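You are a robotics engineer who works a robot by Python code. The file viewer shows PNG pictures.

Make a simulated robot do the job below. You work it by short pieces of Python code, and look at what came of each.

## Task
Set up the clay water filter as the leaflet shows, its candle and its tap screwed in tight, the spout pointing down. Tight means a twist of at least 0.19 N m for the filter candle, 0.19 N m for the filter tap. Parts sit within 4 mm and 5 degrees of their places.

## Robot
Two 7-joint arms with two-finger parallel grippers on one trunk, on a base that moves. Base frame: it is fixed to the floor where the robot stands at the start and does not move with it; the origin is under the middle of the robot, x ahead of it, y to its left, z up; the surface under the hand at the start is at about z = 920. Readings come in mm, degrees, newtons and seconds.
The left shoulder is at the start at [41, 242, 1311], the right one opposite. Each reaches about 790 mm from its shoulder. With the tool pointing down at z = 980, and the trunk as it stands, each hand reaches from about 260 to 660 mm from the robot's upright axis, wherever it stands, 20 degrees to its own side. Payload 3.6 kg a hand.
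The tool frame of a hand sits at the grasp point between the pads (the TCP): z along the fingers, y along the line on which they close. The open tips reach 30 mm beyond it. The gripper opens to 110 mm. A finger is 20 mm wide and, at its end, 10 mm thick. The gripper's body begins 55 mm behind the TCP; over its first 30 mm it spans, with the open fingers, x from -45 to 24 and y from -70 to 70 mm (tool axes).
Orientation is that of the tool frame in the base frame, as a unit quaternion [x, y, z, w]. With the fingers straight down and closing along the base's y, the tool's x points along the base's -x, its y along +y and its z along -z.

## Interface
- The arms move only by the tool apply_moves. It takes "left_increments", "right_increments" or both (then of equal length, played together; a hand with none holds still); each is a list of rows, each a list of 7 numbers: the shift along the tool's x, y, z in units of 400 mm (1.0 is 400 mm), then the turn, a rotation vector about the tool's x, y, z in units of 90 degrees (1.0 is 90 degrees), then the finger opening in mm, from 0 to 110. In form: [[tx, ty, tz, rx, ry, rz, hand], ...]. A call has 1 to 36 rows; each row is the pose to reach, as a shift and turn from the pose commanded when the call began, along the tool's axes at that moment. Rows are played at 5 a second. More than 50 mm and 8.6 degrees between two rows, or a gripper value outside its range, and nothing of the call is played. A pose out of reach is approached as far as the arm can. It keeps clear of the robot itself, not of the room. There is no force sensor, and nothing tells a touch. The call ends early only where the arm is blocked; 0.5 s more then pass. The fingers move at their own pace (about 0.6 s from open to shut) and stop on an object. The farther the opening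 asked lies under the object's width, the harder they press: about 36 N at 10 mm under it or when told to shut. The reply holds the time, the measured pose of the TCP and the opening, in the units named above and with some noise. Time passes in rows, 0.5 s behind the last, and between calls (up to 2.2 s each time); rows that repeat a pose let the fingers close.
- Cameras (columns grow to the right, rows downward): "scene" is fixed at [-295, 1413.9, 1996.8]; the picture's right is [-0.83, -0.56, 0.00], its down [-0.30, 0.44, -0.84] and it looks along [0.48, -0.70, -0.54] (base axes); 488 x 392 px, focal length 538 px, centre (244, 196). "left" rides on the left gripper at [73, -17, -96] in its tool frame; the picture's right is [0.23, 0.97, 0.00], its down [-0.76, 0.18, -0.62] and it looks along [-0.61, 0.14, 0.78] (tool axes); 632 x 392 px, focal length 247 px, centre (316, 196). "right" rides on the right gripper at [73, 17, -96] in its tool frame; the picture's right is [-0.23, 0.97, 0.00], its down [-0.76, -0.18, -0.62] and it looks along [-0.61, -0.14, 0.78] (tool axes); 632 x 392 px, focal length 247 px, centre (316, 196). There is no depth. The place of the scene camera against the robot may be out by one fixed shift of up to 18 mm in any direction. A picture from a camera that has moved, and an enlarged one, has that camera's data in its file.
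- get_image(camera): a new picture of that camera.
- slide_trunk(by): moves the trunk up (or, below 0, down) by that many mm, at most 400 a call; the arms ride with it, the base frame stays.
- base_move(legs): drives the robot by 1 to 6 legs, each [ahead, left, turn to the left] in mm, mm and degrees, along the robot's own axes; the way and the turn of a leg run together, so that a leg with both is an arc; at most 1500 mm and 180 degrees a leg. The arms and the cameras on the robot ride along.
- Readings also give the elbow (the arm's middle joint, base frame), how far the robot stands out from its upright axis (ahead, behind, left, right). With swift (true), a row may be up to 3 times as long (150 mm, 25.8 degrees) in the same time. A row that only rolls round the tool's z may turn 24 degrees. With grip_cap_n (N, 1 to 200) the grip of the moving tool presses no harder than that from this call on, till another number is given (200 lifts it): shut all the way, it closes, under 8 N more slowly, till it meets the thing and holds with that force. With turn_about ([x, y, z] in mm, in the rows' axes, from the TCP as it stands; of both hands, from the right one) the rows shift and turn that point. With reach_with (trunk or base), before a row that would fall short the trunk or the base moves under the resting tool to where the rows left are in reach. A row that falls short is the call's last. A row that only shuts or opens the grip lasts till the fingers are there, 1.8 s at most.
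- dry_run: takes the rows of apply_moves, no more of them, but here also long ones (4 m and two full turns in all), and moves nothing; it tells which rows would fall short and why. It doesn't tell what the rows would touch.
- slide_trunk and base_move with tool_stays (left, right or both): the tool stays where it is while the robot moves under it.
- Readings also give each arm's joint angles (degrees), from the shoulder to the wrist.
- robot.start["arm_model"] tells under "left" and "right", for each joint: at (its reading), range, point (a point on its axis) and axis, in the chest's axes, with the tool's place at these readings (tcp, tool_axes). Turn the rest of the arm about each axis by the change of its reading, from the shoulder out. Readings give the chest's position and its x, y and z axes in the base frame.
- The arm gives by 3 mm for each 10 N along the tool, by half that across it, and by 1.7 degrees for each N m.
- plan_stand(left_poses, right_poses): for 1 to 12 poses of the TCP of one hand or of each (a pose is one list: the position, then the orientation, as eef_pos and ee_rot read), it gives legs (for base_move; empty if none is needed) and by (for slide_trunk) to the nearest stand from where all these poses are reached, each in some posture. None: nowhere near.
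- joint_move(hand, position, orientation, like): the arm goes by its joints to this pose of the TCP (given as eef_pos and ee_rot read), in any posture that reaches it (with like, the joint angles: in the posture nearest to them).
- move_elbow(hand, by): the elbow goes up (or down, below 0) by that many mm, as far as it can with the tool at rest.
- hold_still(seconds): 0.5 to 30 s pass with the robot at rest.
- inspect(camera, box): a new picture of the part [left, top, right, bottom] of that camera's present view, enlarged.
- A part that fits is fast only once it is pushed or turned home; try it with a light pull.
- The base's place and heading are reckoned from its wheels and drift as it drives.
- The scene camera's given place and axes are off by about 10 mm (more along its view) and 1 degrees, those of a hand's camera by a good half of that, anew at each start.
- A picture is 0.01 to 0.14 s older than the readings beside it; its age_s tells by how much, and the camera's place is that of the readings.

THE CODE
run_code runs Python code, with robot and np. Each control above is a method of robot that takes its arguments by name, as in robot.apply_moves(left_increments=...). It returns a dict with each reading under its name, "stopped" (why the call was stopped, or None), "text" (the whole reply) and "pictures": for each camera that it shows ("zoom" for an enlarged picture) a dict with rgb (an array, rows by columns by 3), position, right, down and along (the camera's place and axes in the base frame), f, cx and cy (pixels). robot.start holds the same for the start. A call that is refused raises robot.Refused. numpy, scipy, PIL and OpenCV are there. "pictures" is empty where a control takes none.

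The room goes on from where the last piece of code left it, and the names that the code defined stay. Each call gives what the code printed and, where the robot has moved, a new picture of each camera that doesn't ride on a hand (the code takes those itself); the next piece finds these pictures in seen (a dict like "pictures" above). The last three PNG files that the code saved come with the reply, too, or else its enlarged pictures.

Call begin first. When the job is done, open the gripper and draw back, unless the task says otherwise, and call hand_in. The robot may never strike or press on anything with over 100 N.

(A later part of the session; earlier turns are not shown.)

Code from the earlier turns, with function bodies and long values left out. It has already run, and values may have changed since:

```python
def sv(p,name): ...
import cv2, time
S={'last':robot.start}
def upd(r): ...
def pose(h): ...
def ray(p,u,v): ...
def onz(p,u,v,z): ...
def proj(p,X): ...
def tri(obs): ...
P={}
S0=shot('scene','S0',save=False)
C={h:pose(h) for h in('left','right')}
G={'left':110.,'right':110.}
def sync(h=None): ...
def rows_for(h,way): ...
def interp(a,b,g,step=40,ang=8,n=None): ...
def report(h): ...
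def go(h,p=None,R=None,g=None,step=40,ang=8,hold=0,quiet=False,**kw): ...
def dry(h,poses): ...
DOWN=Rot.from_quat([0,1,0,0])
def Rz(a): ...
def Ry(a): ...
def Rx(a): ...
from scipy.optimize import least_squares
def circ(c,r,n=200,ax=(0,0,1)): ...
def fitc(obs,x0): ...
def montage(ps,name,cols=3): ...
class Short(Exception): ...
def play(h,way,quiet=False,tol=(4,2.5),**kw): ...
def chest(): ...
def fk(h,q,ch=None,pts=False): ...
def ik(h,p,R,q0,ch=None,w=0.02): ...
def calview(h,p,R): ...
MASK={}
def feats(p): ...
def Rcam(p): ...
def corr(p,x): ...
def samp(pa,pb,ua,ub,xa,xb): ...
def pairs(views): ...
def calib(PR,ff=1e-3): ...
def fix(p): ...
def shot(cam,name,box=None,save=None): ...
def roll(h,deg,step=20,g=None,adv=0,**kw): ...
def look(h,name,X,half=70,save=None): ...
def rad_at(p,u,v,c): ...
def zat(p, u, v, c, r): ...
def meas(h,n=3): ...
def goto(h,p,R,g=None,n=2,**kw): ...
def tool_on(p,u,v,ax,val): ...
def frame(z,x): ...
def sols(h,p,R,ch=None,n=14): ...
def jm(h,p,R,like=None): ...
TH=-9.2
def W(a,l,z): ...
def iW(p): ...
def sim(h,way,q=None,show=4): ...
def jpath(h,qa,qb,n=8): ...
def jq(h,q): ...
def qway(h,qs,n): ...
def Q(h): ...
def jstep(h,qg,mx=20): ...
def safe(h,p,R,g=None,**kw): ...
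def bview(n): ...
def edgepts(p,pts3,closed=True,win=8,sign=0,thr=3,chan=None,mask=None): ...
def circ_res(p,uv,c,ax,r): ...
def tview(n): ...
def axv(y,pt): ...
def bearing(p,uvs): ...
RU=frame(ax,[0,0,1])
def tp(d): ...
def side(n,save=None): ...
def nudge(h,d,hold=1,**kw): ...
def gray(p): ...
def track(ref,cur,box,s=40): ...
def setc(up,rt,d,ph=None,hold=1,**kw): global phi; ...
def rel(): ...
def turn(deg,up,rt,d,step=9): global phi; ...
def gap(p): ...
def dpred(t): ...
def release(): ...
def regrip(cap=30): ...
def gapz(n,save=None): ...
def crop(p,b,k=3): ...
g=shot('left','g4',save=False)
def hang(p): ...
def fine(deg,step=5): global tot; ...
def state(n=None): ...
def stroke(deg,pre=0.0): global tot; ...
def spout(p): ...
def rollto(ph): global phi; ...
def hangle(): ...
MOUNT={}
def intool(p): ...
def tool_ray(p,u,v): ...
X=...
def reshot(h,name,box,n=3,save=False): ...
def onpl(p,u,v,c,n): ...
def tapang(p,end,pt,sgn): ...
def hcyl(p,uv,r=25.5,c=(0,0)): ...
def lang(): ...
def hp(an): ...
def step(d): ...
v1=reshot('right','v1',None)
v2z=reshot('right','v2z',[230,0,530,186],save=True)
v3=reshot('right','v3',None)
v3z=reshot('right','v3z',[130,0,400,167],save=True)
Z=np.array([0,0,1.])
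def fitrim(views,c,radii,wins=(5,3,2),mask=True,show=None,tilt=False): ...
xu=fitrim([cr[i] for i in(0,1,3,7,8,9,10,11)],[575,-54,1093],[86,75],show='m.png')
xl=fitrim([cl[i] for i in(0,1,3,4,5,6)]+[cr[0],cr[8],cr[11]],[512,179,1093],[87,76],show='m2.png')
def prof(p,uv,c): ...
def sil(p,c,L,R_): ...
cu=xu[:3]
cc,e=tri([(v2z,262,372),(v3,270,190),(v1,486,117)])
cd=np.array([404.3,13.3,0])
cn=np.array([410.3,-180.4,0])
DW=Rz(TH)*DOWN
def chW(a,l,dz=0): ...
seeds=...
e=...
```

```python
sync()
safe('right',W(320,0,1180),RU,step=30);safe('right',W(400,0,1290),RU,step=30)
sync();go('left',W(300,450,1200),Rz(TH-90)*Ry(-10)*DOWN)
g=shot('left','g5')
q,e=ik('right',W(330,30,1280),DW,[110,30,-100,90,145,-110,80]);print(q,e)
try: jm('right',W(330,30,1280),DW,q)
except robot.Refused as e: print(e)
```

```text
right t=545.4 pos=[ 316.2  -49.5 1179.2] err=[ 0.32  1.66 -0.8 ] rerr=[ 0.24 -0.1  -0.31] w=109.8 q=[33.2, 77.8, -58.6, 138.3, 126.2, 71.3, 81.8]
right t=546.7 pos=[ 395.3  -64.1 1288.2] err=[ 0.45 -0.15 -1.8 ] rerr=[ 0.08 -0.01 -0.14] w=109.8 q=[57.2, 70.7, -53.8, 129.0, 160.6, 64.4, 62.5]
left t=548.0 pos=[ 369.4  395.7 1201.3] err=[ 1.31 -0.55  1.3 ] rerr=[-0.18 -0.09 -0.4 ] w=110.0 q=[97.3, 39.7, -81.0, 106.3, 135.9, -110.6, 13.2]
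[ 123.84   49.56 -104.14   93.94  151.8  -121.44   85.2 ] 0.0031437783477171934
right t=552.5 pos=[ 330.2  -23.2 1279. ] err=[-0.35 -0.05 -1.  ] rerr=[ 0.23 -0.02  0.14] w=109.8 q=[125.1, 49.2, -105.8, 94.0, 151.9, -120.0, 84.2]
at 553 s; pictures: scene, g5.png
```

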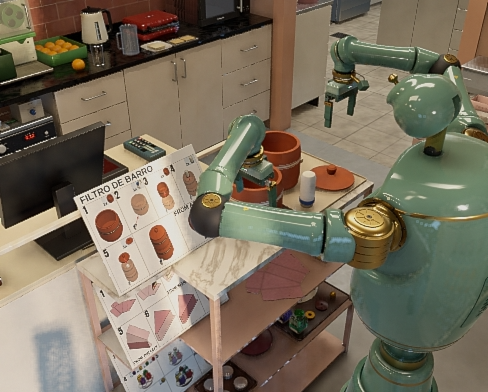

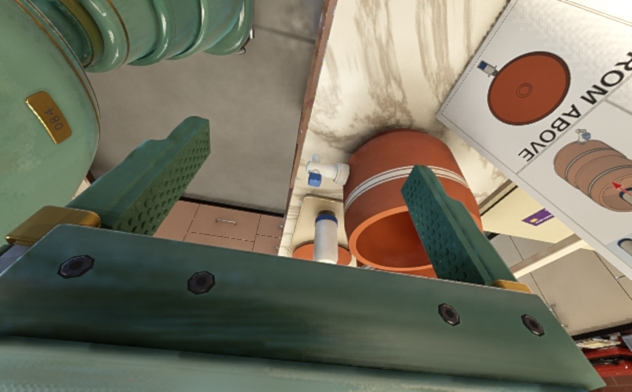

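```python
print([iW(onz(P['g5'],252,30,z)) for z in(30,150)], iW(np.r_[S['last']['robot x, y, heading'][:2],0]))
safe('left',W(330,470,1280),DW)
r=upd(robot.base_move(legs=[[0,-232,0],[128,0,0]]));print(r['text']);sync()
print(iW(np.r_[r['robot x, y, heading'][:2],0]))
shot('left','g1b');shot('right','g2b')
```

```text
[array([ 26.87, 132.89,  30.  ]), array([ 51.61, 171.25, 150.  ])] [-132.52  313.44    0.  ]
left t=555.5 pos=[ 402.4  411.5 1280.5] err=[1.5  0.31 0.5 ] rerr=[-0.25 -0.21 -0.2 ] w=110.0 q=[125.8, 31.6, -106.8, 91.9, 152.7, -109.9, 91.4]
time_s: 559.2
left_eef_pos: [492.1, 169.2, 1280.1]
left_ee_rot: [0.082, 0.997, -0.002, 0.002]
left_grip_width: 110.0
left_joint angles: [125.8, 31.6, -106.8, 91.9, 152.7, -109.9, 91.3]
left_elbow: [344.1, 422.8, 1455.3]
right_eef_pos: [422.1, -266.1, 1279.6]
right_ee_rot: [0.077, 0.997, 0.002, 0.0]
right_grip_width: 109.8
right_joint angles: [125.2, 49.3, -105.8, 94.0, 151.9, -120.1, 84.2]
right_elbow: [170.4, -403.6, 1420.7]
trunk travel left (down, up): [-426.0, 337.0]
robot x, y, heading: [11.2, 87.4, -9.1]
stands out: [519.0, 294.0, 454.0, 533.0]
chest position: [31.2, 84.2, 1312.2]
chest axes: [[0.9861, -0.1548, -0.0595], [0.1551, 0.9879, 0.0], [0.0588, -0.0093, 0.9982]]
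[-2.92 88.07  0.  ]
at 559 s; pictures: scene, g1b.png, g2b.png
```

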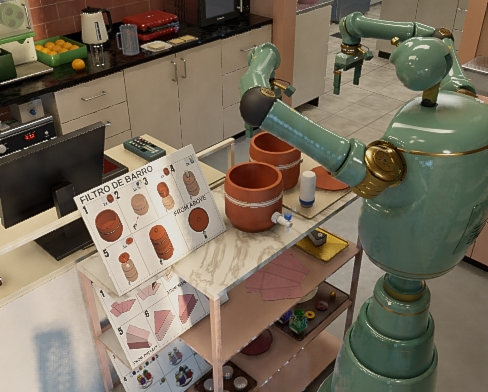

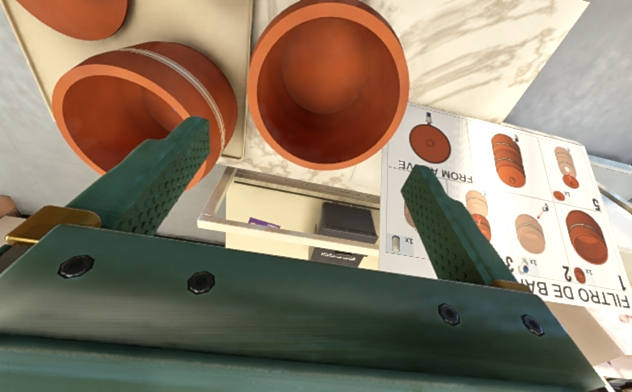

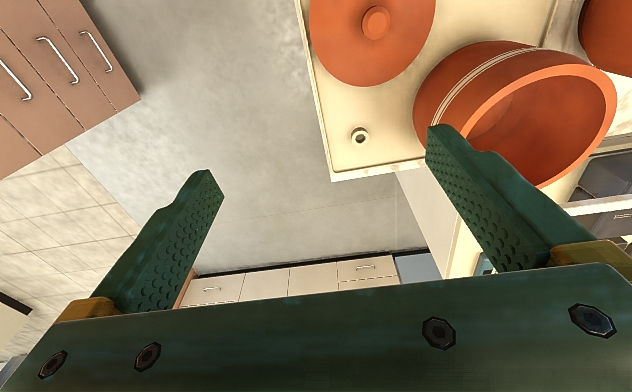

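```python
def mv(h,a,l,z,R=None,g=None,**kw):
    sync(h);return safe(h,W(a,l,z),DW if R is None else R,g,quiet=True,**kw)
V={}
def views(h,key,pts):
    V[h,key]=[]
    for i,pt in enumerate(pts):
        mv(h,*pt,hold=1);V[h,key].append(reshot(h,f'{h}{key}{i}',None,n=2))
views('left','lo',[(430,300,1220),(420,230,1180),(440,260,1170)])
views('left','up',[(520,120,1200),(540,60,1170),(510,40,1190)])
mv('left',450,250,1220);mv('left',400,480,1250)
views('right','up',[(520,-40,1200),(540,20,1170),(510,40,1190)])
views('right','lo',[(420,190,1200),(440,240,1170),(420,270,1190)])
mv('right',500,-45,1200)
X={}
for k in V: print(k);X[k]=fitrim(V[k],(xl if k[1]=='lo' else xu)[:3],[87,77],wins=(7,4,2),show=f'{k[0]}{k[1]}.png' if k==('right','lo') else None)
```

```text
right hand would fall short: row 2 (row 2: joint 2 at its end (1 is at the shoulder); short by 12.0 mm and 0.0 degrees; no clear posture reaches the last pose from here; it does with the base 100.0 mm ahead and 0.0 to the left; it does with the tool turned by [15.0, -2.0, 0.0] degrees about the base axes; with reach_with the robot looks for a place from which the rows are in reach)
Traceback (most recent call last):
  File "code83", line 13, in <module>
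    views('right','lo',[(420,190,1200),(440,240,1170),(420,270,1190)])
    ~~~~~^^^^^^^^^^^^^^^^^^^^^^^^^^^^^^^^^^^^^^^^^^^^^^^^^^^^^^^^^^^^^
  File "code83", line 8, in views
    mv(h,*pt,hold=1);V[h,key].append(reshot(h,f'{h}{key}{i}',None,n=2))
    ~~^^^^^^^^^^^^^^
  File "code83", line 3, in mv
    sync(h);return safe(h,W(a,l,z),DW if R is None else R,g,quiet=True,**kw)
                   ~~~~^^^^^^^^^^^^^^^^^^^^^^^^^^^^^^^^^^^^^^^^^^^^^^^^^^^^^
  File "code36", line 6, in safe
    if 'every row' not in t: print(t); raise Short()
                                       ^^^^^^^^^^^^^
Short
at 589 s; pictures: scene
```

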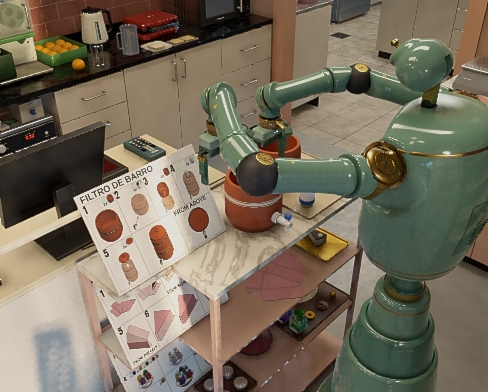

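```python
mv('right',400,130,1200,hold=1);V['right','lo'].append(reshot('right','rl2',None,n=2))
mv('right',500,-45,1200)
X={}
for k in V: print(k);X[k]=fitrim(V[k],(xl if k[1]=='lo' else xu)[:3],[87,77],wins=(7,4,2),show=f'{k[0]}{k[1]}.png' if k[1]=='lo' else None)
```

```text
time_s: 590.7
left_eef_pos: [472.8, 409.9, 1249.5]
left_ee_rot: [0.083, 0.997, -0.002, 0.0]
left_grip_width: 110.0
left_joint angles: [130.3, 69.1, -111.8, 103.8, 148.4, -123.4, 75.9]
left_elbow: [246.8, 582.1, 1383.7]
right_eef_pos: [420.4, 66.0, 1200.5]
right_ee_rot: [0.083, 0.997, 0.0, -0.002]
right_grip_width: 109.8
right_joint angles: [113.7, 4.4, -99.7, 88.2, 141.7, -100.1, 112.2]
right_elbow: [306.0, -201.1, 1415.4]
right joints allow a turn about the tool's z of: [90.0, -330.0]
trunk travel left (down, up): [-426.0, 337.0]
robot x, y, heading: [11.0, 87.5, -9.1]
stands out: [466.0, 294.0, 593.0, 305.0]
chest position: [30.1, 83.8, 1311.6]
chest axes: [[0.9862, -0.1549, -0.0593], [0.1552, 0.9879, 0.0], [0.0586, -0.0092, 0.9982]]
right t=590.7 pos=[ 420.4   66.  1200.5] err=[4.76 1.62 0.5 ] rerr=[ 0.02  0.23 -0.32] w=109.8 q=[113.7, 4.4, -99.7, 88.2, 141.7, -100.1, 112.2]
Traceback (most recent call last):
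  File "code83", line 3, in mv
    sync(h);return safe(h,W(a,l,z),DW if R is None else R,g,quiet=True,**kw)
                   ~~~~^^^^^^^^^^^^^^^^^^^^^^^^^^^^^^^^^^^^^^^^^^^^^^^^^^^^^
  File "code36", line 7, in safe
    return go(h,p,R,g,**kw)
  File "code5", line 33, in go
    return play(h,w,quiet,**kw)
  File "code8", line 13, in play
    print(r['text']); report(h); sync(h); raise Short()
                                          ^^^^^^^^^^^^^
Short
at 591 s; pictures: scene
```

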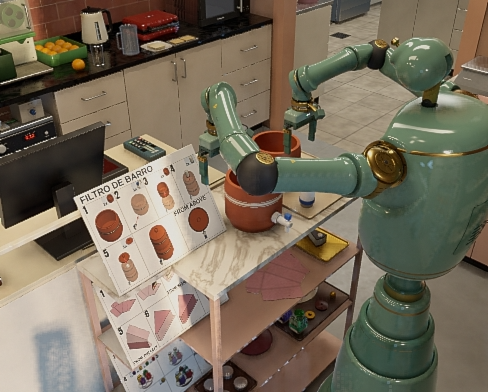

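```python
play.__defaults__=(False,(7,2.5))
V['right','lo'].append(reshot('right','rl2',None,n=2))
mv('right',500,-45,1200)
X={}
for k in V: print(k);X[k]=fitrim(V[k],(xl if k[1]=='lo' else xu)[:3],[87,77],wins=(7,4,2),show=f'{k[0]}{k[1]}.png' if k[1]=='lo' else None)
for k in V:
    print(k)
    for p in V[k]:
        x=X[k]
        E=[(j,edgepts(p,circ(x[:3],r,120),win=4,thr=6,mask=lambda u,v: 0<=u<632 and 0<=v<392 and MASK[p['hand']][int(v),int(u)]>0)) for j,r in enumerate((87,77))]
        s=least_squares(lambda y:np.concatenate([circ_res(p,e,y,Z,(87,77)[j]) for j,e in E]),x[:3],loss='cauchy',f_scale=0.5);print('   ',iW(s.x),len(s.fun))
```

```text
('left', 'lo')
c [ 512.31  180.34 1093.84] W [ 476.88  259.93 1093.84] tilt [-0. -0.] radii [86.98 77.02] med 0.26 583
('left', 'up')
c [ 579.5   -57.94 1086.45] W [ 581.31   35.46 1086.45] tilt [-0. -0.] radii [87.79 77.5 ] med 0.37 621
('right', 'up')
c [ 577.59  -54.13 1090.28] W [ 578.82   38.91 1090.28] tilt [-0.  0.] radii [86.37 76.37] med 0.39 599
('right', 'lo')
c [ 512.35  182.57 1093.31] W [ 476.57  262.14 1093.31] tilt [ 0. -0.] radii [87.27 77.17] med 0.43 502
('left', 'lo')
    [ 477.09  259.64 1094.68] 204
    [ 476.74  260.08 1093.95] 193
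    [ 476.75  259.99 1093.58] 194
('left', 'up')
    [ 580.47   35.73 1088.14] 199
    [ 580.6    36.16 1088.2 ] 206
    [ 579.95   35.1  1087.57] 219
('right', 'up')
    [ 580.16   39.7  1087.55] 201
    [ 580.11   37.85 1088.95] 185
    [ 579.5    39.13 1089.33] 230
('right', 'lo')
    [ 476.25  261.69 1093.49] 203
    [ 474.87  262.83 1094.6 ] 168
    [ 476.21  261.23 1095.73] 199
at 593 s; pictures: scene, leftlo.png, rightlo.png
```

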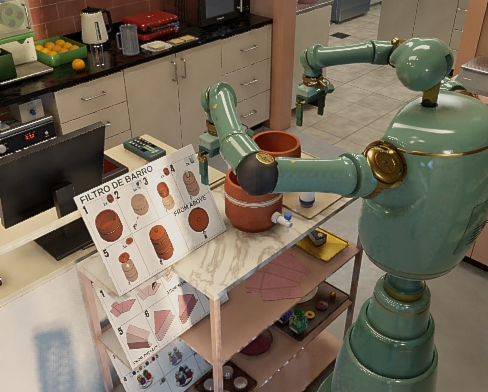

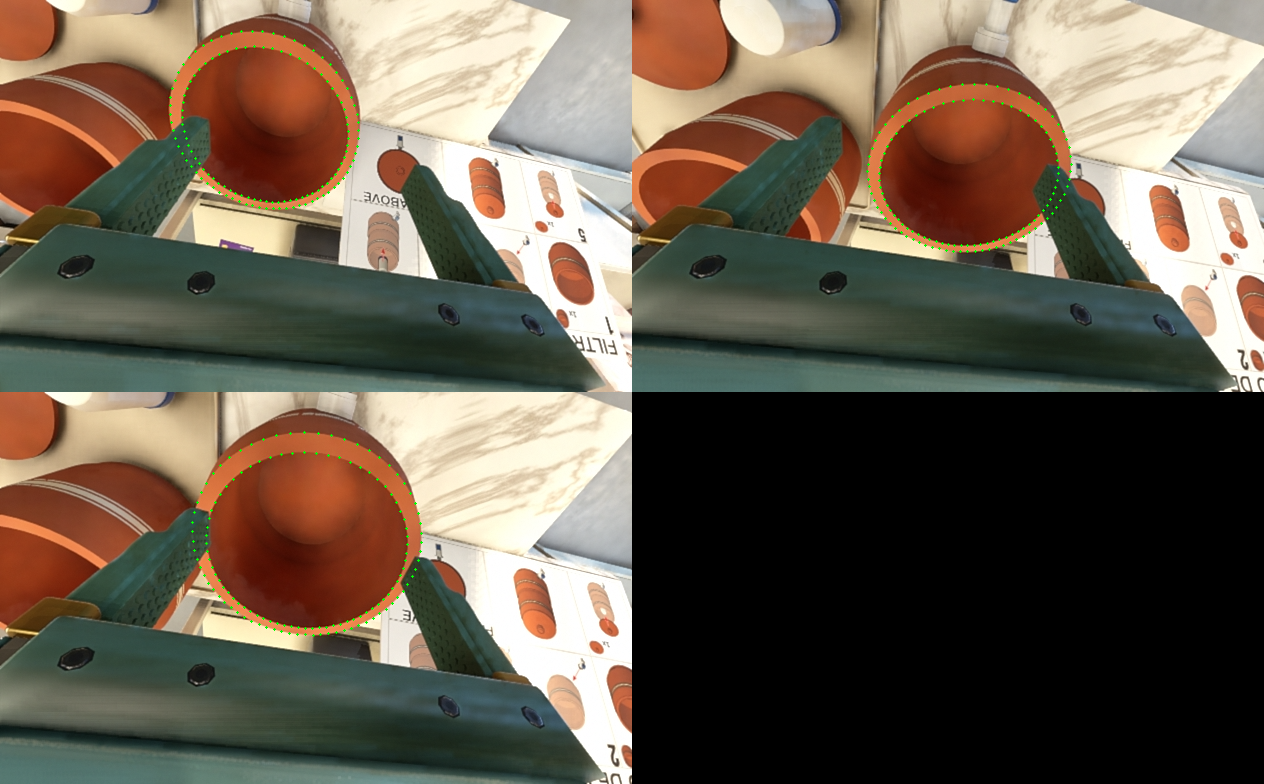

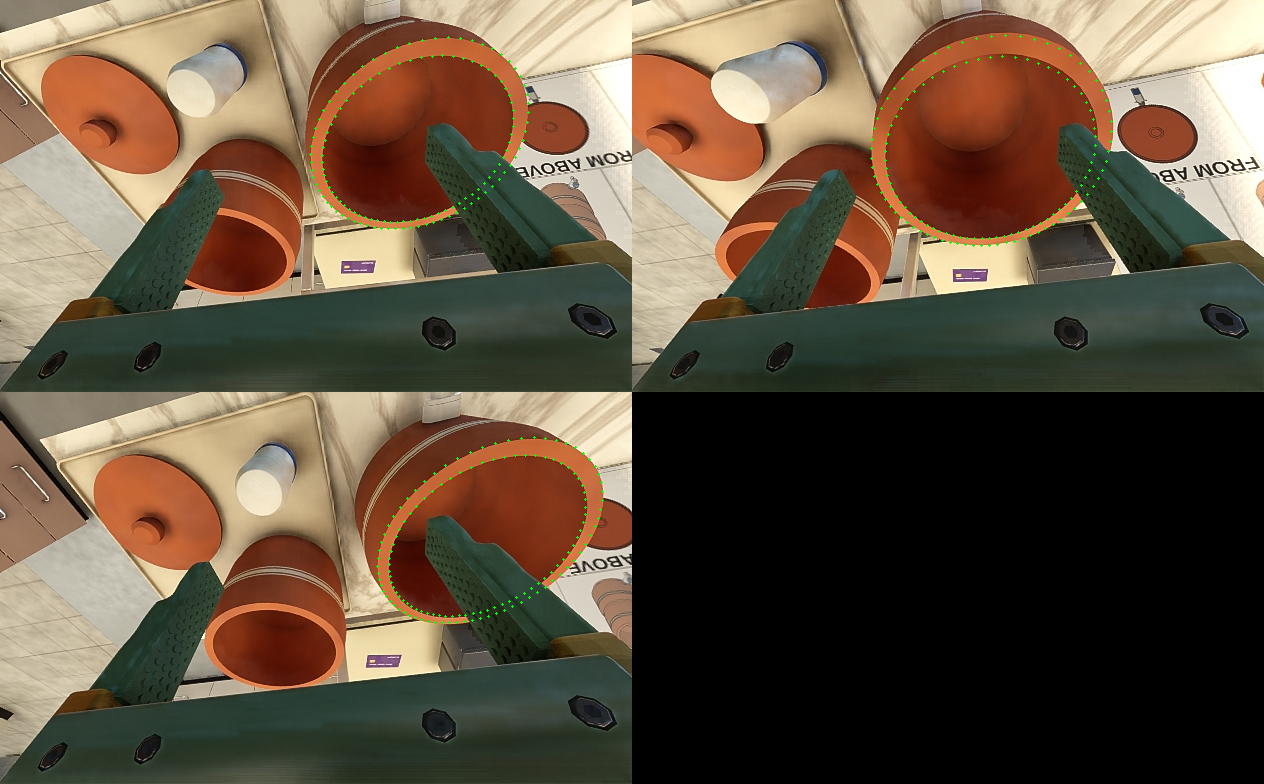

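```python
def play2(wl,wr,tol=(7,3),quiet=False,**kw):
    for i in range(0,len(wl),36):
        a,b=wl[i:i+36],wr[i:i+36]
        r=upd(robot.apply_moves(left_increments=rows_for('left',a),right_increments=rows_for('right',b),**kw))
        bad=bool(r.get('stopped')) or 'short' in r['text']
        for h,w in(('left',a),('right',b)):
            C[h]=(np.array(w[-1][0],float),w[-1][1]);G[h]=w[-1][2];p,R=pose(h)
            bad|=np.linalg.norm(p-C[h][0])>tol[0] or np.degrees((R*C[h][1].inv()).magnitude())>tol[1]
        if bad: print(r['text']);report('left');report('right');raise Short()
    if not quiet: rep2()
    return r
def rep2():
    for h in('left','right'):
        p,R=pose(h);print(h,'W',iW(p),'err',iW(p-C[h][0]),'rerr',iW(np.degrees((R*C[h][1].inv()).as_rotvec())),'w',S['last'][h+'_grip_width'],Q(h))
def go2(d=(0,0,0),g=None,n=1,hold=1,check=True,**kw):
    ws=[]
    for h in('left','right'):
        w=interp(C[h],(C[h][0]+W(*d),C[h][1]),G[h] if g is None else g,n=n);ws.append(w+[w[-1]]*hold)
    if check:
        t=robot.dry_run(left_increments=rows_for('left',ws[0][:36]),right_increments=rows_for('right',ws[1][:36]))['text']
        if 'every row' not in t: print(t);raise Short()
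    return play2(*ws,**kw)
mv('right',580,38.5-85,1160,g=48)
mv('left',480,300,1230,g=48);mv('left',560,170,1180);mv('left',580,38.5+85,1160)
sync()
for h,sg in(('left',1),('right',-1)): goto(h,W(580,38.5+sg*85,1135),DW,n=1)
a=shot('left','pl',save=False);b=shot('right','pr',save=False);montage([a,b],'m.png',2)
shot('scene','sc',box=[215,60,375,200])
```

```text
left at [ 592.6   29.5 1136.1] err [0.32 0.32 1.1 ] [-0.11  0.01 -0.32] w 48.2 [100.1, -2.1, -104.5, 40.7, 137.9, -103.3, 73.1]
right at [ 565.2 -137.9 1134.7] err [ 0.1   0.73 -0.3 ] [ 0.    0.   -0.09] w 48.0 [98.8, 16.5, -98.5, 57.9, 131.3, -105.1, 74.2]
at 603 s; pictures: scene, m.png, sc.png
```

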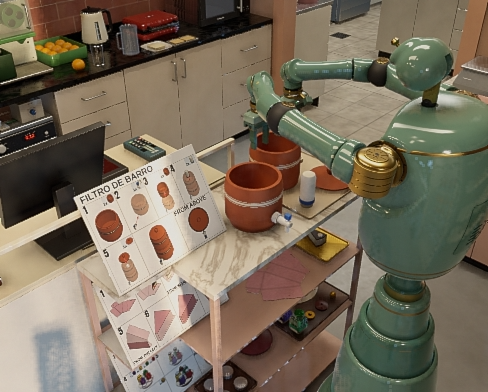

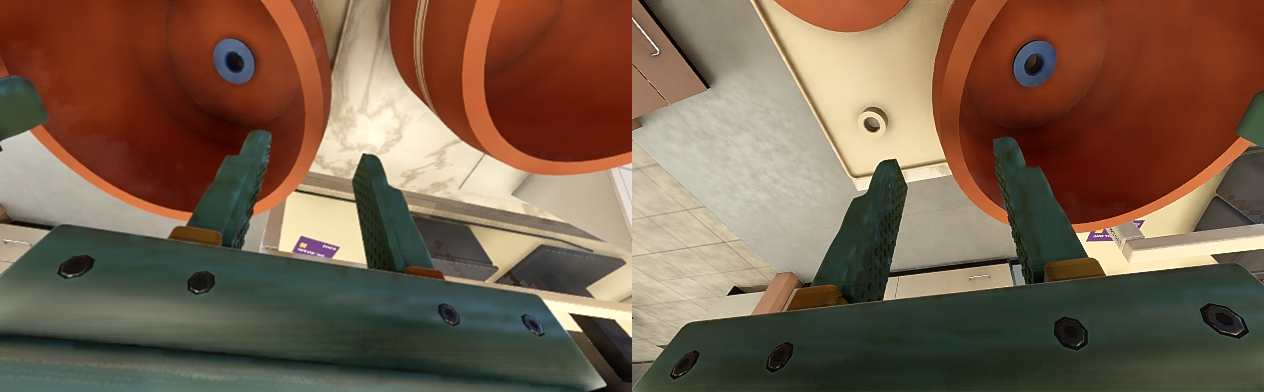

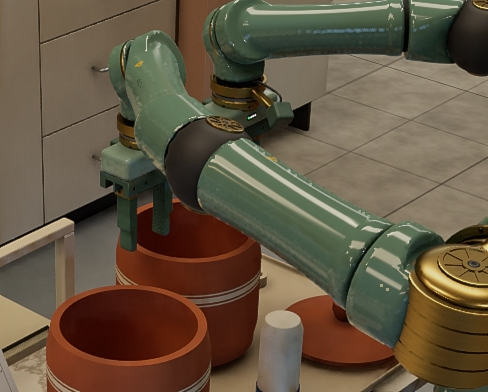

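```python
def notgreen(p):
    im=np.asarray(p['rgb']).astype(int);m=(im[...,1]>=im[...,0]-3)&(im[...,1]<170)&(im[...,1]-im[...,0]>4)
    m=cv2.dilate(m.astype(np.uint8),np.ones((9,9)))>0
    return lambda u,v: 0<=u<632 and 0<=v<392 and not m[int(v),int(u)] and v<(225+u*0.12 if p['hand']=='left' else 318-u*0.1)
def rim_tool(p,c0,radii=(87,77),wins=(8,4,2),show=None):
    t=intool(p);t['hand']=p['hand'];c=np.array(c0,float);mk=notgreen(p)
    for win in wins:
        E=[(r,edgepts(t,circ(c,r,240),win=win,thr=6,mask=mk)) for r in radii]
        s=least_squares(lambda y:np.concatenate([circ_res(t,e,y,Z,r) for r,e in E]),c,loss='cauchy',f_scale=0.5);c=s.x
    print(p['hand'],'rim centre in tool',c,'n',len(s.fun),'med',np.median(np.abs(s.fun)).round(2));return c
rim_tool(a,[0,-85,47]);rim_tool(b,[0,85,47])
fz=shot('left','fz',box=[220,110,420,234])
go2((0,0,-66),n=6)
a=shot('left','pl',save=False);b=shot('right','pr',save=False);montage([a,b],'m.png',2)
rim_tool(a,[0,-85,-19]);rim_tool(b,[0,85,-19])
```

```text
left rim centre in tool [ -0.66 -87.16  47.46] n 223 med 0.12
right rim centre in tool [ 0.66 84.96 44.81] n 217 med 0.09
left W [ 581.15  124.62 1068.4 ] err [ 1.15  1.12 -0.6 ] rerr [-0.11 -0.01 -0.32] w 48.2 [  93.2   -2.5 -105.2   39.7  130.8  -96.2   69.7]
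right W [ 579.52  -45.43 1068.3 ] err [-0.48  1.07 -0.7 ] rerr [0.   0.   0.02] w 48.0 [ 92.   16.2 -98.8  57.4 123.7 -97.9  71.1]
left rim centre in tool [ -1.37 -87.78 -18.41] n 39 med 0.07
right rim centre in tool [ -0.44  84.93 -20.96] n 83 med 0.07
at 605 s; pictures: scene, fz.png, m.png
```

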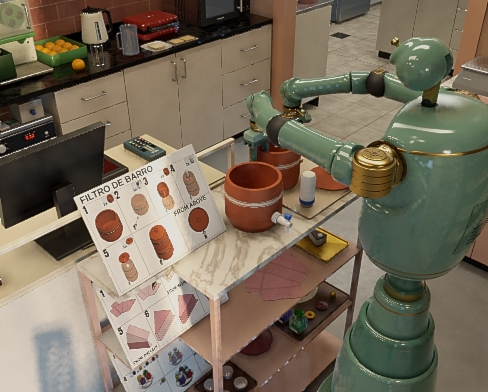

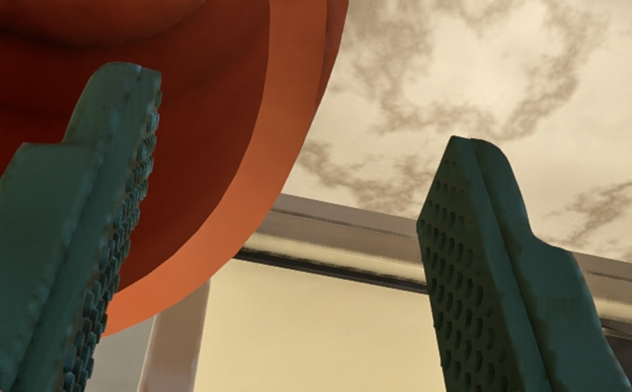

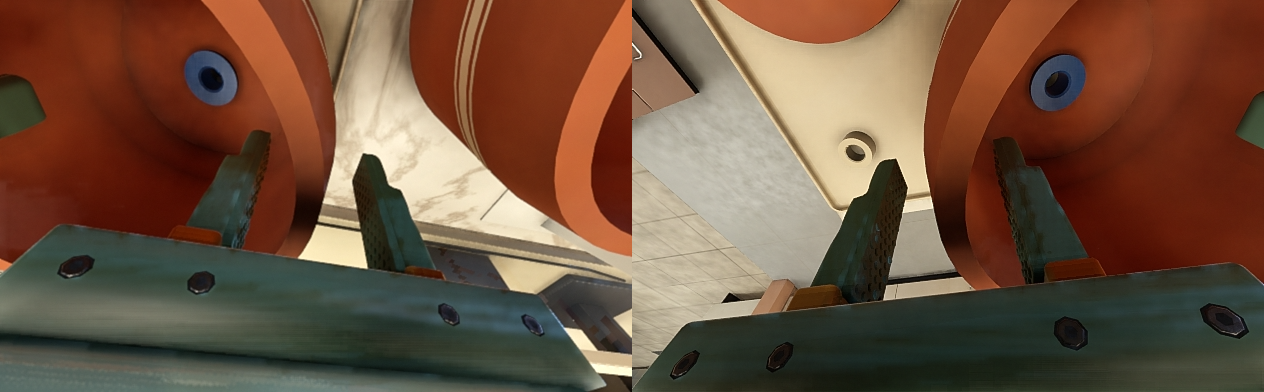

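```python
print([tool_on(fz,u,v,2,30) for u,v in[(161,72),(452,136),(416,222)]])
go2(g=24,hold=2,check=False)
go2(g=0,hold=4,check=False,grip_cap_n=200)
a0=shot('left','pl0',save=False);b0=shot('right','pr0',save=False)
cl0=rim_tool(a0,[0,-87,-19]);cr0=rim_tool(b0,[0,85,-20])
G0={h:pose(h) for h in('left','right')}
go2((0,0,12),n=6,hold=2,check=False,tol=(9,4))
a=shot('left','pl',save=False);b=shot('right','pr',save=False);montage([a0,b0,a,b],'m.png',2)
rim_tool(a,cl0);rim_tool(b,cr0)
```

```text
[array([  9.23, -27.99,  30.  ]), array([ 9.18, 22.12, 30.  ]), array([-9.44, 21.83, 30.  ])]
left W [ 581.09  125.01 1068.6 ] err [ 1.09  1.51 -0.4 ] rerr [ 0.13 -0.22 -0.09] w 24.1 [  93.3   -2.5 -105.3   39.8  130.6  -96.1   70.2]
right W [ 578.23  -45.64 1068.9 ] err [-1.77  0.86 -0.1 ] rerr [0.   0.   0.02] w 23.9 [ 92.1  16.4 -98.8  57.7 123.8 -98.   71.3]
left W [ 579.72  124.08 1070.3 ] err [-0.28  0.58  1.3 ] rerr [ 1.85 -0.08 -0.09] w 15.0 [  93.3   -3.8 -105.8   38.1  130.8  -97.7   70.6]
right W [ 578.63  -45.57 1069.1 ] err [-1.37  0.93  0.1 ] rerr [-1.61 -0.01 -0.56] w 14.9 [ 92.4  15.4 -99.6  56.9 123.8 -99.   72.6]
left rim centre in tool [ -0.53 -87.56 -18.55] n 70 med 0.08
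right rim centre in tool [ -0.09  84.46 -20.24] n 71 med 0.11
left W [ 580.33  125.3  1078.  ] err [ 0.33  1.8  -3.  ] rerr [ 2.3  -0.04  0.14] w 15.0 [  94.4   -3.7 -105.6   38.8  131.5  -99.2   71.8]
right W [ 579.55  -45.63 1077.3 ] err [-0.45  0.87 -3.7 ] rerr [-1.83 -0.15 -0.2 ] w 14.9 [  93.3   15.4  -99.4   57.1  124.5 -100.1   72.9]
left rim centre in tool [ -1.07 -87.49 -18.45] n 66 med 0.09
right rim centre in tool [  0.03  84.3  -20.17] n 73 med 0.09
at 609 s; pictures: scene, m.png
```

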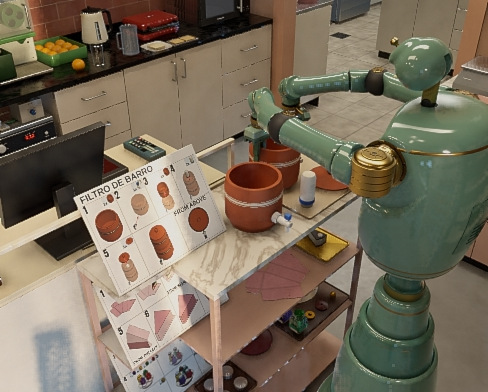

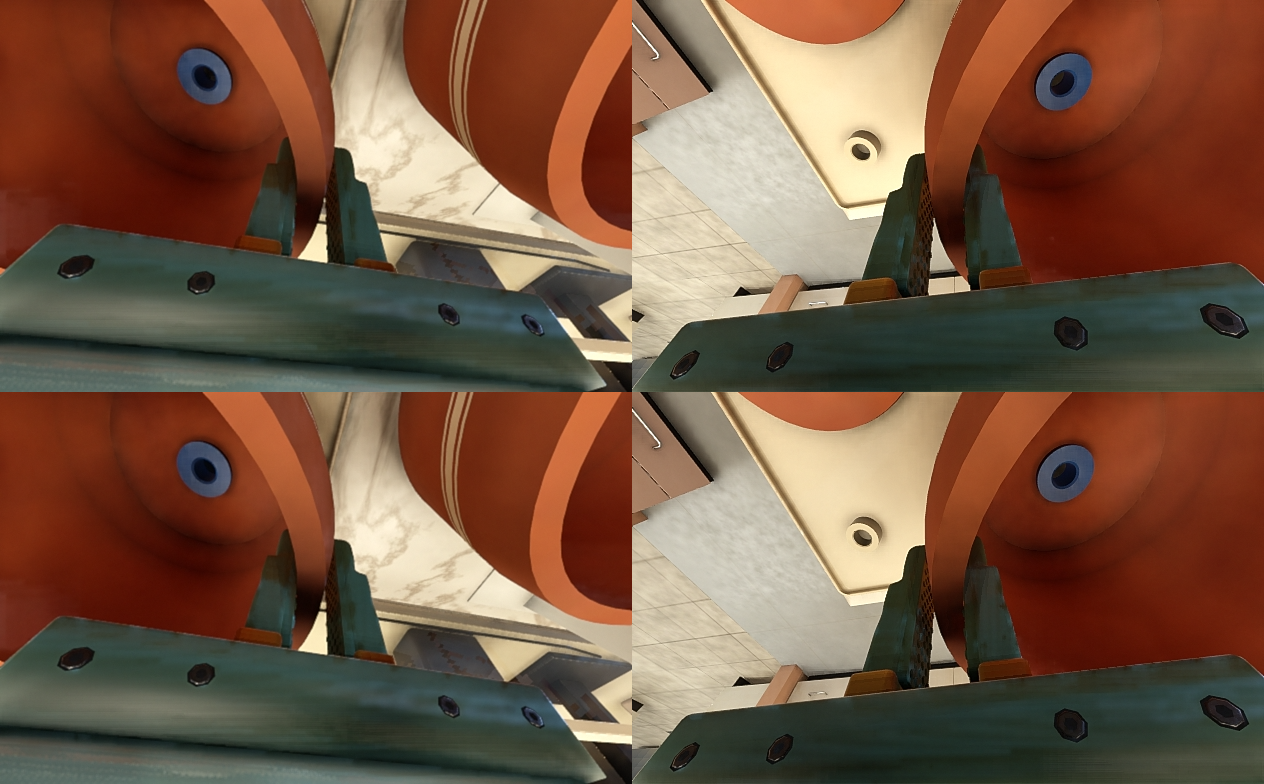

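```python
def chk():
    a=shot('left','pl',save=False);b=shot('right','pr',save=False);rim_tool(a,cl0);rim_tool(b,cr0);return a,b
def trunk(by):
    z0=S['last']['chest position'];r=upd(robot.slide_trunk(by=by));print(np.array(r['chest position'])-z0,r['chest axes'][0],r['time_s'],[l for l in r['text'].split('\n') if 'short' in l])
    for h in C: C[h]=(C[h][0]+[0,0,by],C[h][1])
    rep2()
trunk(30);chk()
trunk(155);a,b=chk();montage([a,b],'m.png',2)
```

```text
[-3.8  1.4 29. ] [0.9868, -0.1549, -0.0476] 610.1 []
left W [ 581.07  123.9  1109.6 ] err [ 1.07  0.4  -1.4 ] rerr [ 2.3  -0.04  0.14] w 14.9 [  82.5   -5.5  -70.1   35.3  104.1 -116.4   77. ]
right W [ 580.42  -45.39 1110.1 ] err [ 0.42  1.11 -0.9 ] rerr [-2.08  0.18 -0.21] w 14.8 [  84.4   14.2  -81.1   54.6  115.  -112.8   77.1]
left rim centre in tool [ -1.06 -87.48 -18.34] n 66 med 0.09
right rim centre in tool [  0.02  84.24 -20.01] n 69 med 0.09
[-14.7   2.  158. ] [0.9879, -0.1551, -0.0081] 612.7 []
left W [ 578.8   125.35 1265.7 ] err [-1.2   1.85 -0.3 ] rerr [2.28 0.3  0.37] w 15.0 [  78.2  -15.6  -36.8   19.1   70.1 -117.2   65.6]
right W [ 579.83  -44.87 1263.9 ] err [-0.17  1.63 -2.1 ] rerr [-1.85  0.08 -0.09] w 14.8 [  77.6    9.8  -68.7   47.2  106.2 -118.2   74.2]
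left rim centre in tool [ -1.3  -87.49 -18.59] n 62 med 0.12
right rim centre in tool [  0.62  84.39 -20.13] n 56 med 0.1
at 613 s; pictures: scene, m.png
```

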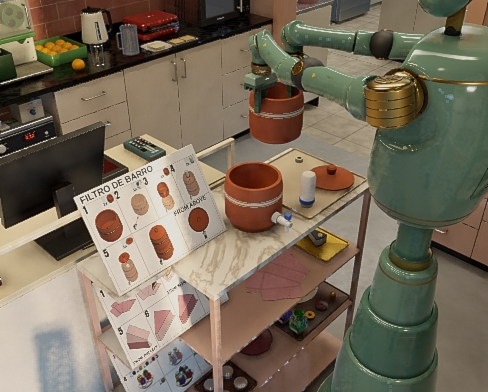

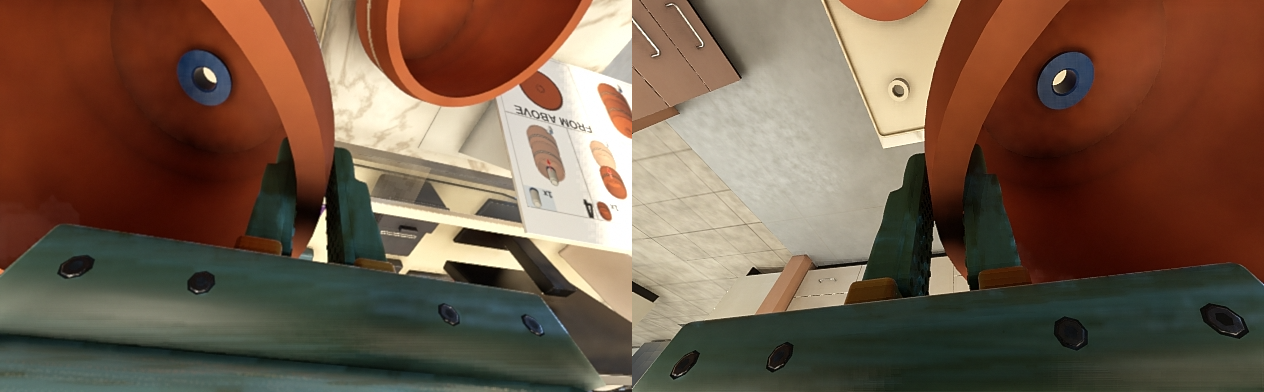

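```python
def carry(d,n,**kw):
    ws=[]
    for h in('left','right'):
        p0,R=C[h];ws.append([(p0+W(*d)*(1-np.cos(np.pi*k/n))/2,R,G[h]) for k in range(1,n+1)]);ws[-1].append(ws[-1][-1])
    t=robot.dry_run(left_increments=rows_for('left',ws[0]),right_increments=rows_for('right',ws[1]))['text']
    if 'every row' not in t: print(t);raise Short()
    return play2(*ws,tol=(9,4.5),**kw)
carry((-103.7,110,0),16)
a1,b1=chk()
carry((0,113.6,0),14)
a,b=chk();montage([a1,b1,a,b],'m.png',2)
shot('scene','sc',box=[205,90,325,240])
```

```text
left W [ 478.21  234.17 1266.7 ] err [1.91 0.67 0.7 ] rerr [ 2.44 -0.38  0.14] w 15.0 [  63.5   23.   -56.8   87.8  117.6 -143.4  108.6]
right W [ 478.37   64.92 1265.1 ] err [ 2.07  1.42 -0.9 ] rerr [-2.42  0.04 -0.67] w 14.8 [  77.     8.9  -77.2   74.7  115.4 -122.1  106.2]
left rim centre in tool [ -0.92 -87.51 -18.45] n 62 med 0.09
right rim centre in tool [  0.34  84.1  -19.99] n 67 med 0.1
left W [ 478.11  348.02 1266.1 ] err [1.81 0.92 0.1 ] rerr [ 2.22 -0.4  -0.09] w 15.1 [  58.2   36.6  -48.5   91.4  117.9 -143.3   96.1]
right W [ 476.62  177.08 1264.7 ] err [ 0.32 -0.02 -1.3 ] rerr [-2.21  0.28 -0.78] w 14.9 [  78.9  -13.3  -77.4   48.9  110.5 -118.   101.1]
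left rim centre in tool [ -0.67 -87.57 -18.52] n 61 med 0.08
right rim centre in tool [  0.13  84.18 -20.06] n 61 med 0.11
at 619 s; pictures: scene, m.png, sc.png
```

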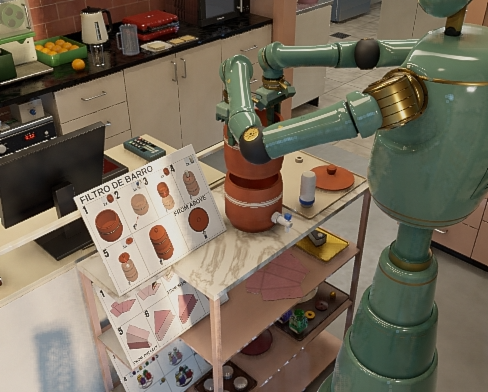

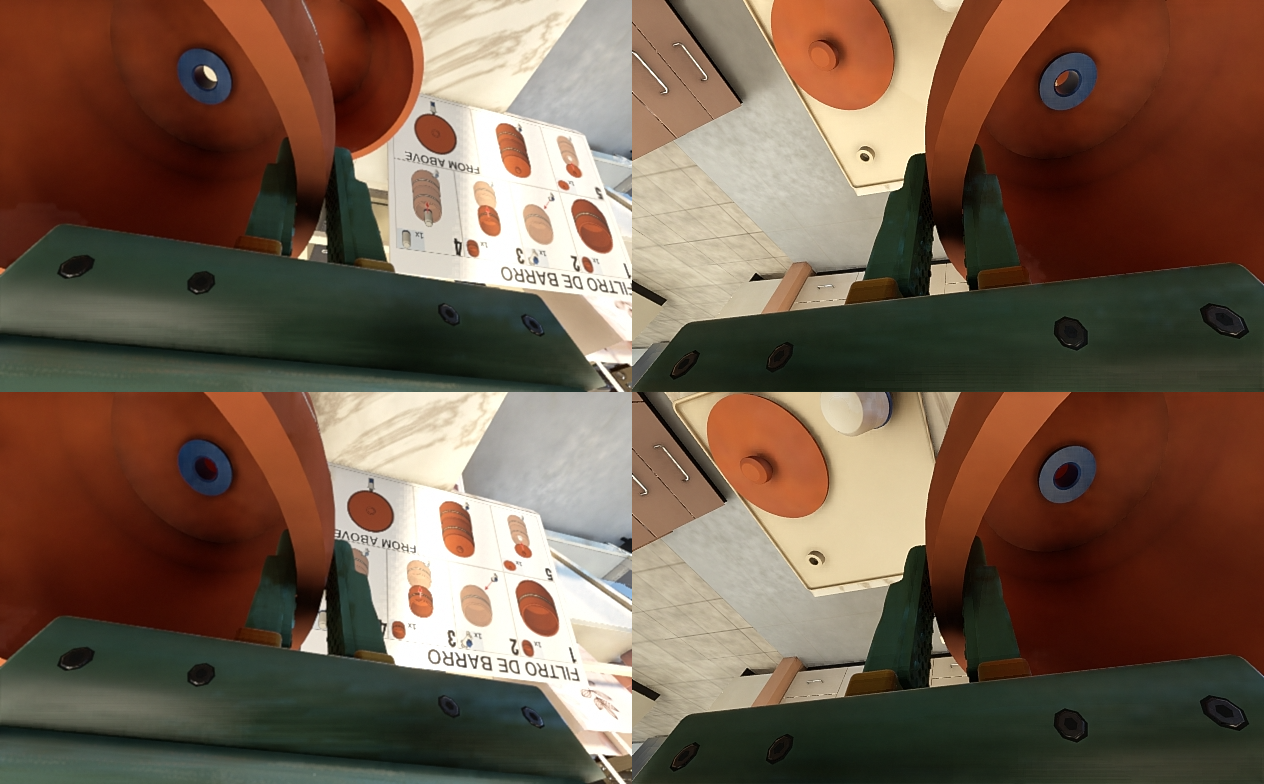

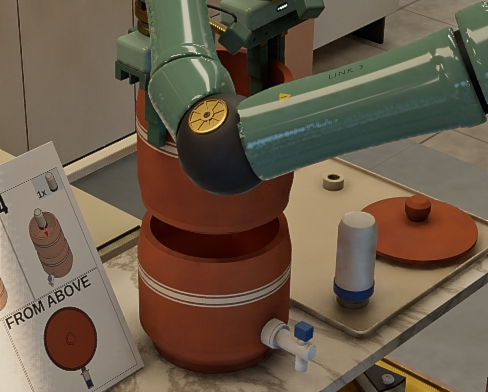

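```python
def bluefit(p):
    im=np.asarray(p['rgb']).astype(int);m=((im[...,2]>im[...,0]+15)&(im[...,2]>im[...,1]+5)).astype(np.uint8)
    m[200:]=0
    cs,_=cv2.findContours(m,cv2.RETR_EXTERNAL,cv2.CHAIN_APPROX_NONE)
    cs=[c for c in cs if 300<cv2.contourArea(c)<9000 and cv2.contourArea(c)/cv2.contourArea(cv2.convexHull(c))>0.93]
    c=max(cs,key=cv2.contourArea);return np.array(cv2.fitEllipse(c)[0])+.5
def rebase(p):
    q=dict(p);o_,R_=MOUNT[p['hand']];m=p['tcp'];q['position']=m[0]+m[1].apply(o_+([0,3,0] if p['hand']=='left' else 0));q['right'],q['down'],q['along']=(m[1].as_matrix()@R_).T;return q
def sock(a,b):
    X,e=tri([(rebase(a),*bluefit(a)),(rebase(b),*bluefit(b))]);return iW(X),e
s0=sock(a0,b0);s1=sock(a,b);print(s0,s1,s1[0]-s0[0])
print(bluefit(a0),bluefit(a),bluefit(b0),bluefit(b))
def sock_at(a,b,z): return [iW(onz(rebase(p),*bluefit(p),z)) for p in(a,b)]
print(sock_at(a0,b0,s0[0][2]),sock_at(a,b,s0[0][2]+196.3))
print([iW(x['tcp'][0]) for x in(a0,b0,a,b)])
```

```text
Traceback (most recent call last):
  File "code91", line 12, in <module>
    s0=sock(a0,b0);s1=sock(a,b);print(s0,s1,s1[0]-s0[0])
                      ~~~~^^^^^
  File "code91", line 11, in sock
    X,e=tri([(rebase(a),*bluefit(a)),(rebase(b),*bluefit(b))]);return iW(X),e
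                                                 ~~~~~~~^^^
  File "code91", line 7, in bluefit
    c=max(cs,key=cv2.contourArea);return np.array(cv2.fitEllipse(c)[0])+.5
ValueError: max() iterable argument is empty
at 619 s; pictures: none, as the robot has not moved
```

```python
def bluefit(p):
    im=np.asarray(p['rgb']).astype(int);m=(im[...,2]>im[...,0]-15).astype(np.uint8)
    m[135:]=0;m[:,:120]=0;m[:,500:]=0
    cs,_=cv2.findContours(m,cv2.RETR_EXTERNAL,cv2.CHAIN_APPROX_NONE)
    cs=[c for c in cs if 1200<cv2.contourArea(c)<4000 and cv2.contourArea(c)/cv2.contourArea(cv2.convexHull(c))>0.93 and abs(c[:,0,1].mean()-78)<20]
    c=max(cs,key=cv2.contourArea);return np.array(cv2.fitEllipse(c)[0])+.5
s0=sock(a0,b0);s1=sock(a,b);print(s0,s1,s1[0]-s0[0])
print(bluefit(a0),bluefit(a),bluefit(b0),bluefit(b))
def sock_at(a,b,z): return [iW(onz(rebase(p),*bluefit(p),z)) for p in(a,b)]
print(sock_at(a0,b0,s0[0][2]),sock_at(a,b,s0[0][2]+196.3))
print([iW(x['tcp'][0]) for x in(a0,b0,a,b)])
```

```text
(array([578.1 ,  39.42, 950.08]), [0.15, 0.15]) (array([ 477.26,  264.03, 1143.38]), [0.09, 0.09]) [-100.85  224.61  193.3 ]
[204.71  75.99] [205.38  75.36] [431.38  81.49] [435.14  82.11]
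[array([578.27,  39.4 , 950.08]), array([577.94,  39.4 , 950.08])] [array([ 476.39,  264.96, 1146.38]), array([ 476.18,  263.02, 1146.38])]
[array([ 579.72,  124.08, 1070.3 ]), array([ 578.63,  -45.57, 1069.1 ]), array([ 478.11,  348.02, 1266.1 ]), array([ 476.62,  177.08, 1264.7 ])]
at 619 s; pictures: none, as the robot has not moved
```

```python
def stat2(n=None):
    a=shot('left','pl',save=False);b=shot('right','pr',save=False)
    zs=[pose(h)[0][2] for h in('left','right')];dz=np.mean(zs)-1069.5
    print('cmd z',round(C['left'][0][2],1),'meas z',np.round(zs,1),'foot z',round(923.5+dz,1),'socket',np.mean(sock_at(a,b,950+dz),0),'tcp mid',iW((pose('left')[0]+pose('right')[0])/2),'w',S['last']['left_grip_width'],S['last']['right_grip_width'])
    return shot('scene',n or 'sc',box=[215,150,305,222],save=False)
carry((-1.3,-1.3,-19),8,quiet=True);o=[stat2()]
montage(o,'m.png',1)
```

```text
cmd z 1247.0 meas z [1247.2 1245.6] foot z 1100.4 socket [ 474.54  264.17 1126.9 ] tcp mid [ 475.51  262.75 1246.4 ] w 15.1 14.9
at 621 s; pictures: scene, m.png
```

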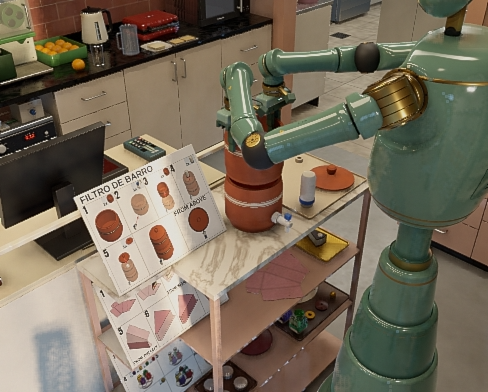

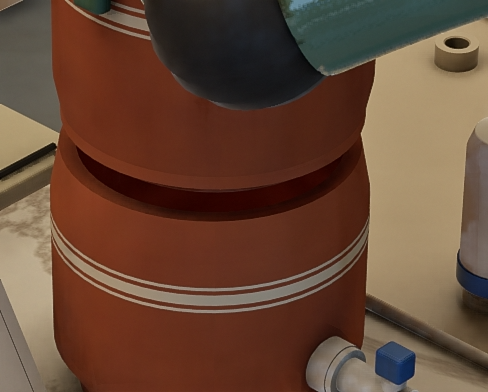

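```python
o=[]
for d in((0,-1,-4),(0,0,-4),(0,0,-3),(0,0,-3)):
    carry(d,3,quiet=True);o.append(stat2())
montage(o,'m.png',2)
```

```text
cmd z 1243.0 meas z [1243.4 1241.7] foot z 1096.6 socket [ 473.89  261.95 1123.05] tcp mid [ 474.8   260.87 1242.55] w 15.1 14.9
cmd z 1239.0 meas z [1238.7 1236.5] foot z 1091.6 socket [ 475.16  260.28 1118.1 ] tcp mid [ 476.29  259.18 1237.6 ] w 15.1 14.9
cmd z 1236.0 meas z [1236.4 1235.3] foot z 1089.8 socket [ 474.12  262.02 1116.35] tcp mid [ 475.12  261.07 1235.85] w 15.1 14.9
cmd z 1233.0 meas z [1235.  1231.5] foot z 1087.2 socket [ 474.43  261.59 1113.75] tcp mid [ 475.6   260.64 1233.25] w 15.1 14.9
at 625 s; pictures: scene, m.png
```

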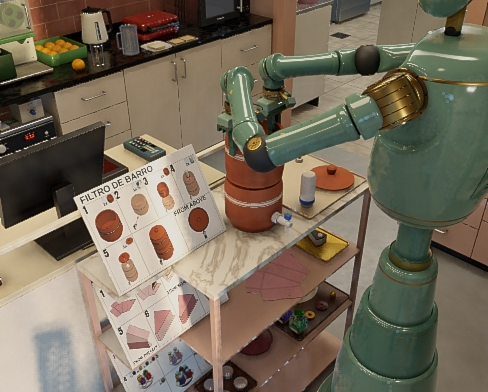

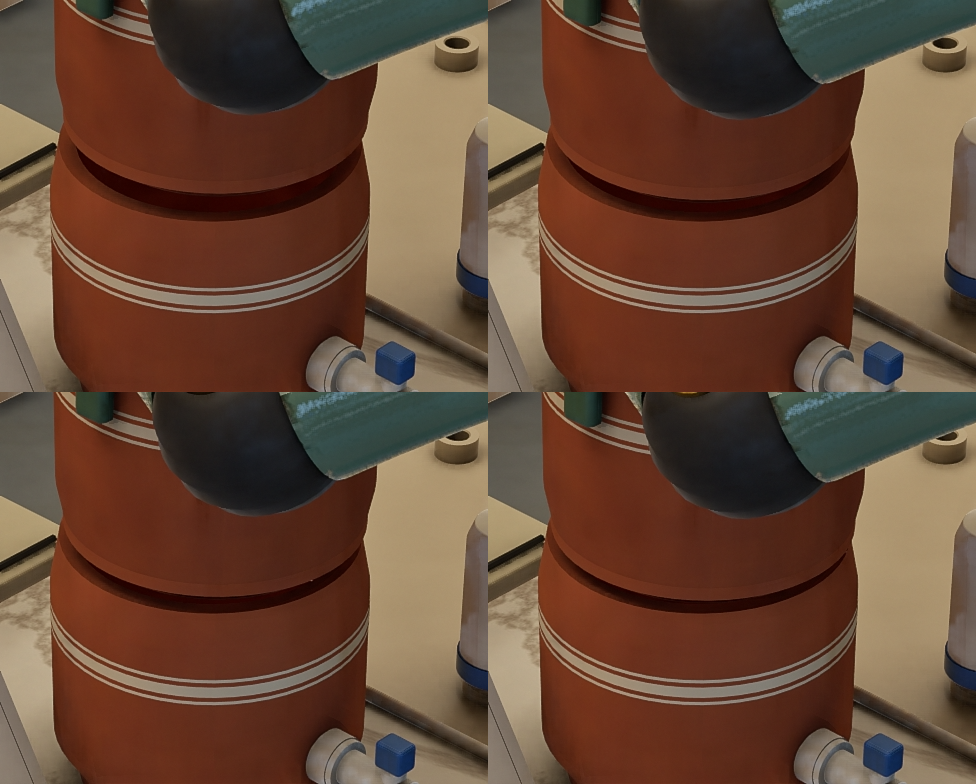

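```python
o=[]
for d in((0.5,0.3,-2.5),(0,0,-2.5),(0,0,-2),(0,0,-2)):
    carry(d,3,quiet=True);o.append(stat2())
    if np.mean([pose(h)[0][2] for h in C])-C['left'][0][2]>3: break
montage(o,'m.png',2);rep2()
```

```text
cmd z 1230.5 meas z [1230.6 1227.7] foot z 1083.2 socket [ 474.69  263.46 1109.65] tcp mid [ 475.69  262.23 1229.15] w 15.1 14.9
cmd z 1228.0 meas z [1227.6 1226.6] foot z 1081.1 socket [ 474.45  262.79 1107.6 ] tcp mid [ 475.49  261.28 1227.1 ] w 15.1 14.9
cmd z 1226.0 meas z [1225.8 1224.5] foot z 1079.2 socket [ 474.51  262.87 1105.65] tcp mid [ 475.73  261.98 1225.15] w 15.1 14.9
cmd z 1224.0 meas z [1225.  1223.3] foot z 1078.2 socket [ 474.28  260.68 1104.65] tcp mid [ 475.29  260.34 1224.15] w 15.1 14.9
left W [ 476.6   344.83 1225.  ] err [ 1.1  -0.27  1.  ] rerr [ 1.88 -0.54 -0.2 ] w 15.1 [  51.6   34.5  -45.5   89.9  107.9 -138.    89.4]
right W [ 473.98  175.84 1223.3 ] err [-1.52  0.74 -0.7 ] rerr [-2.33  0.39 -0.9 ] w 14.9 [  74.6  -13.6  -78.6   47.1  104.7 -112.9   97.3]
at 629 s; pictures: scene, m.png
```

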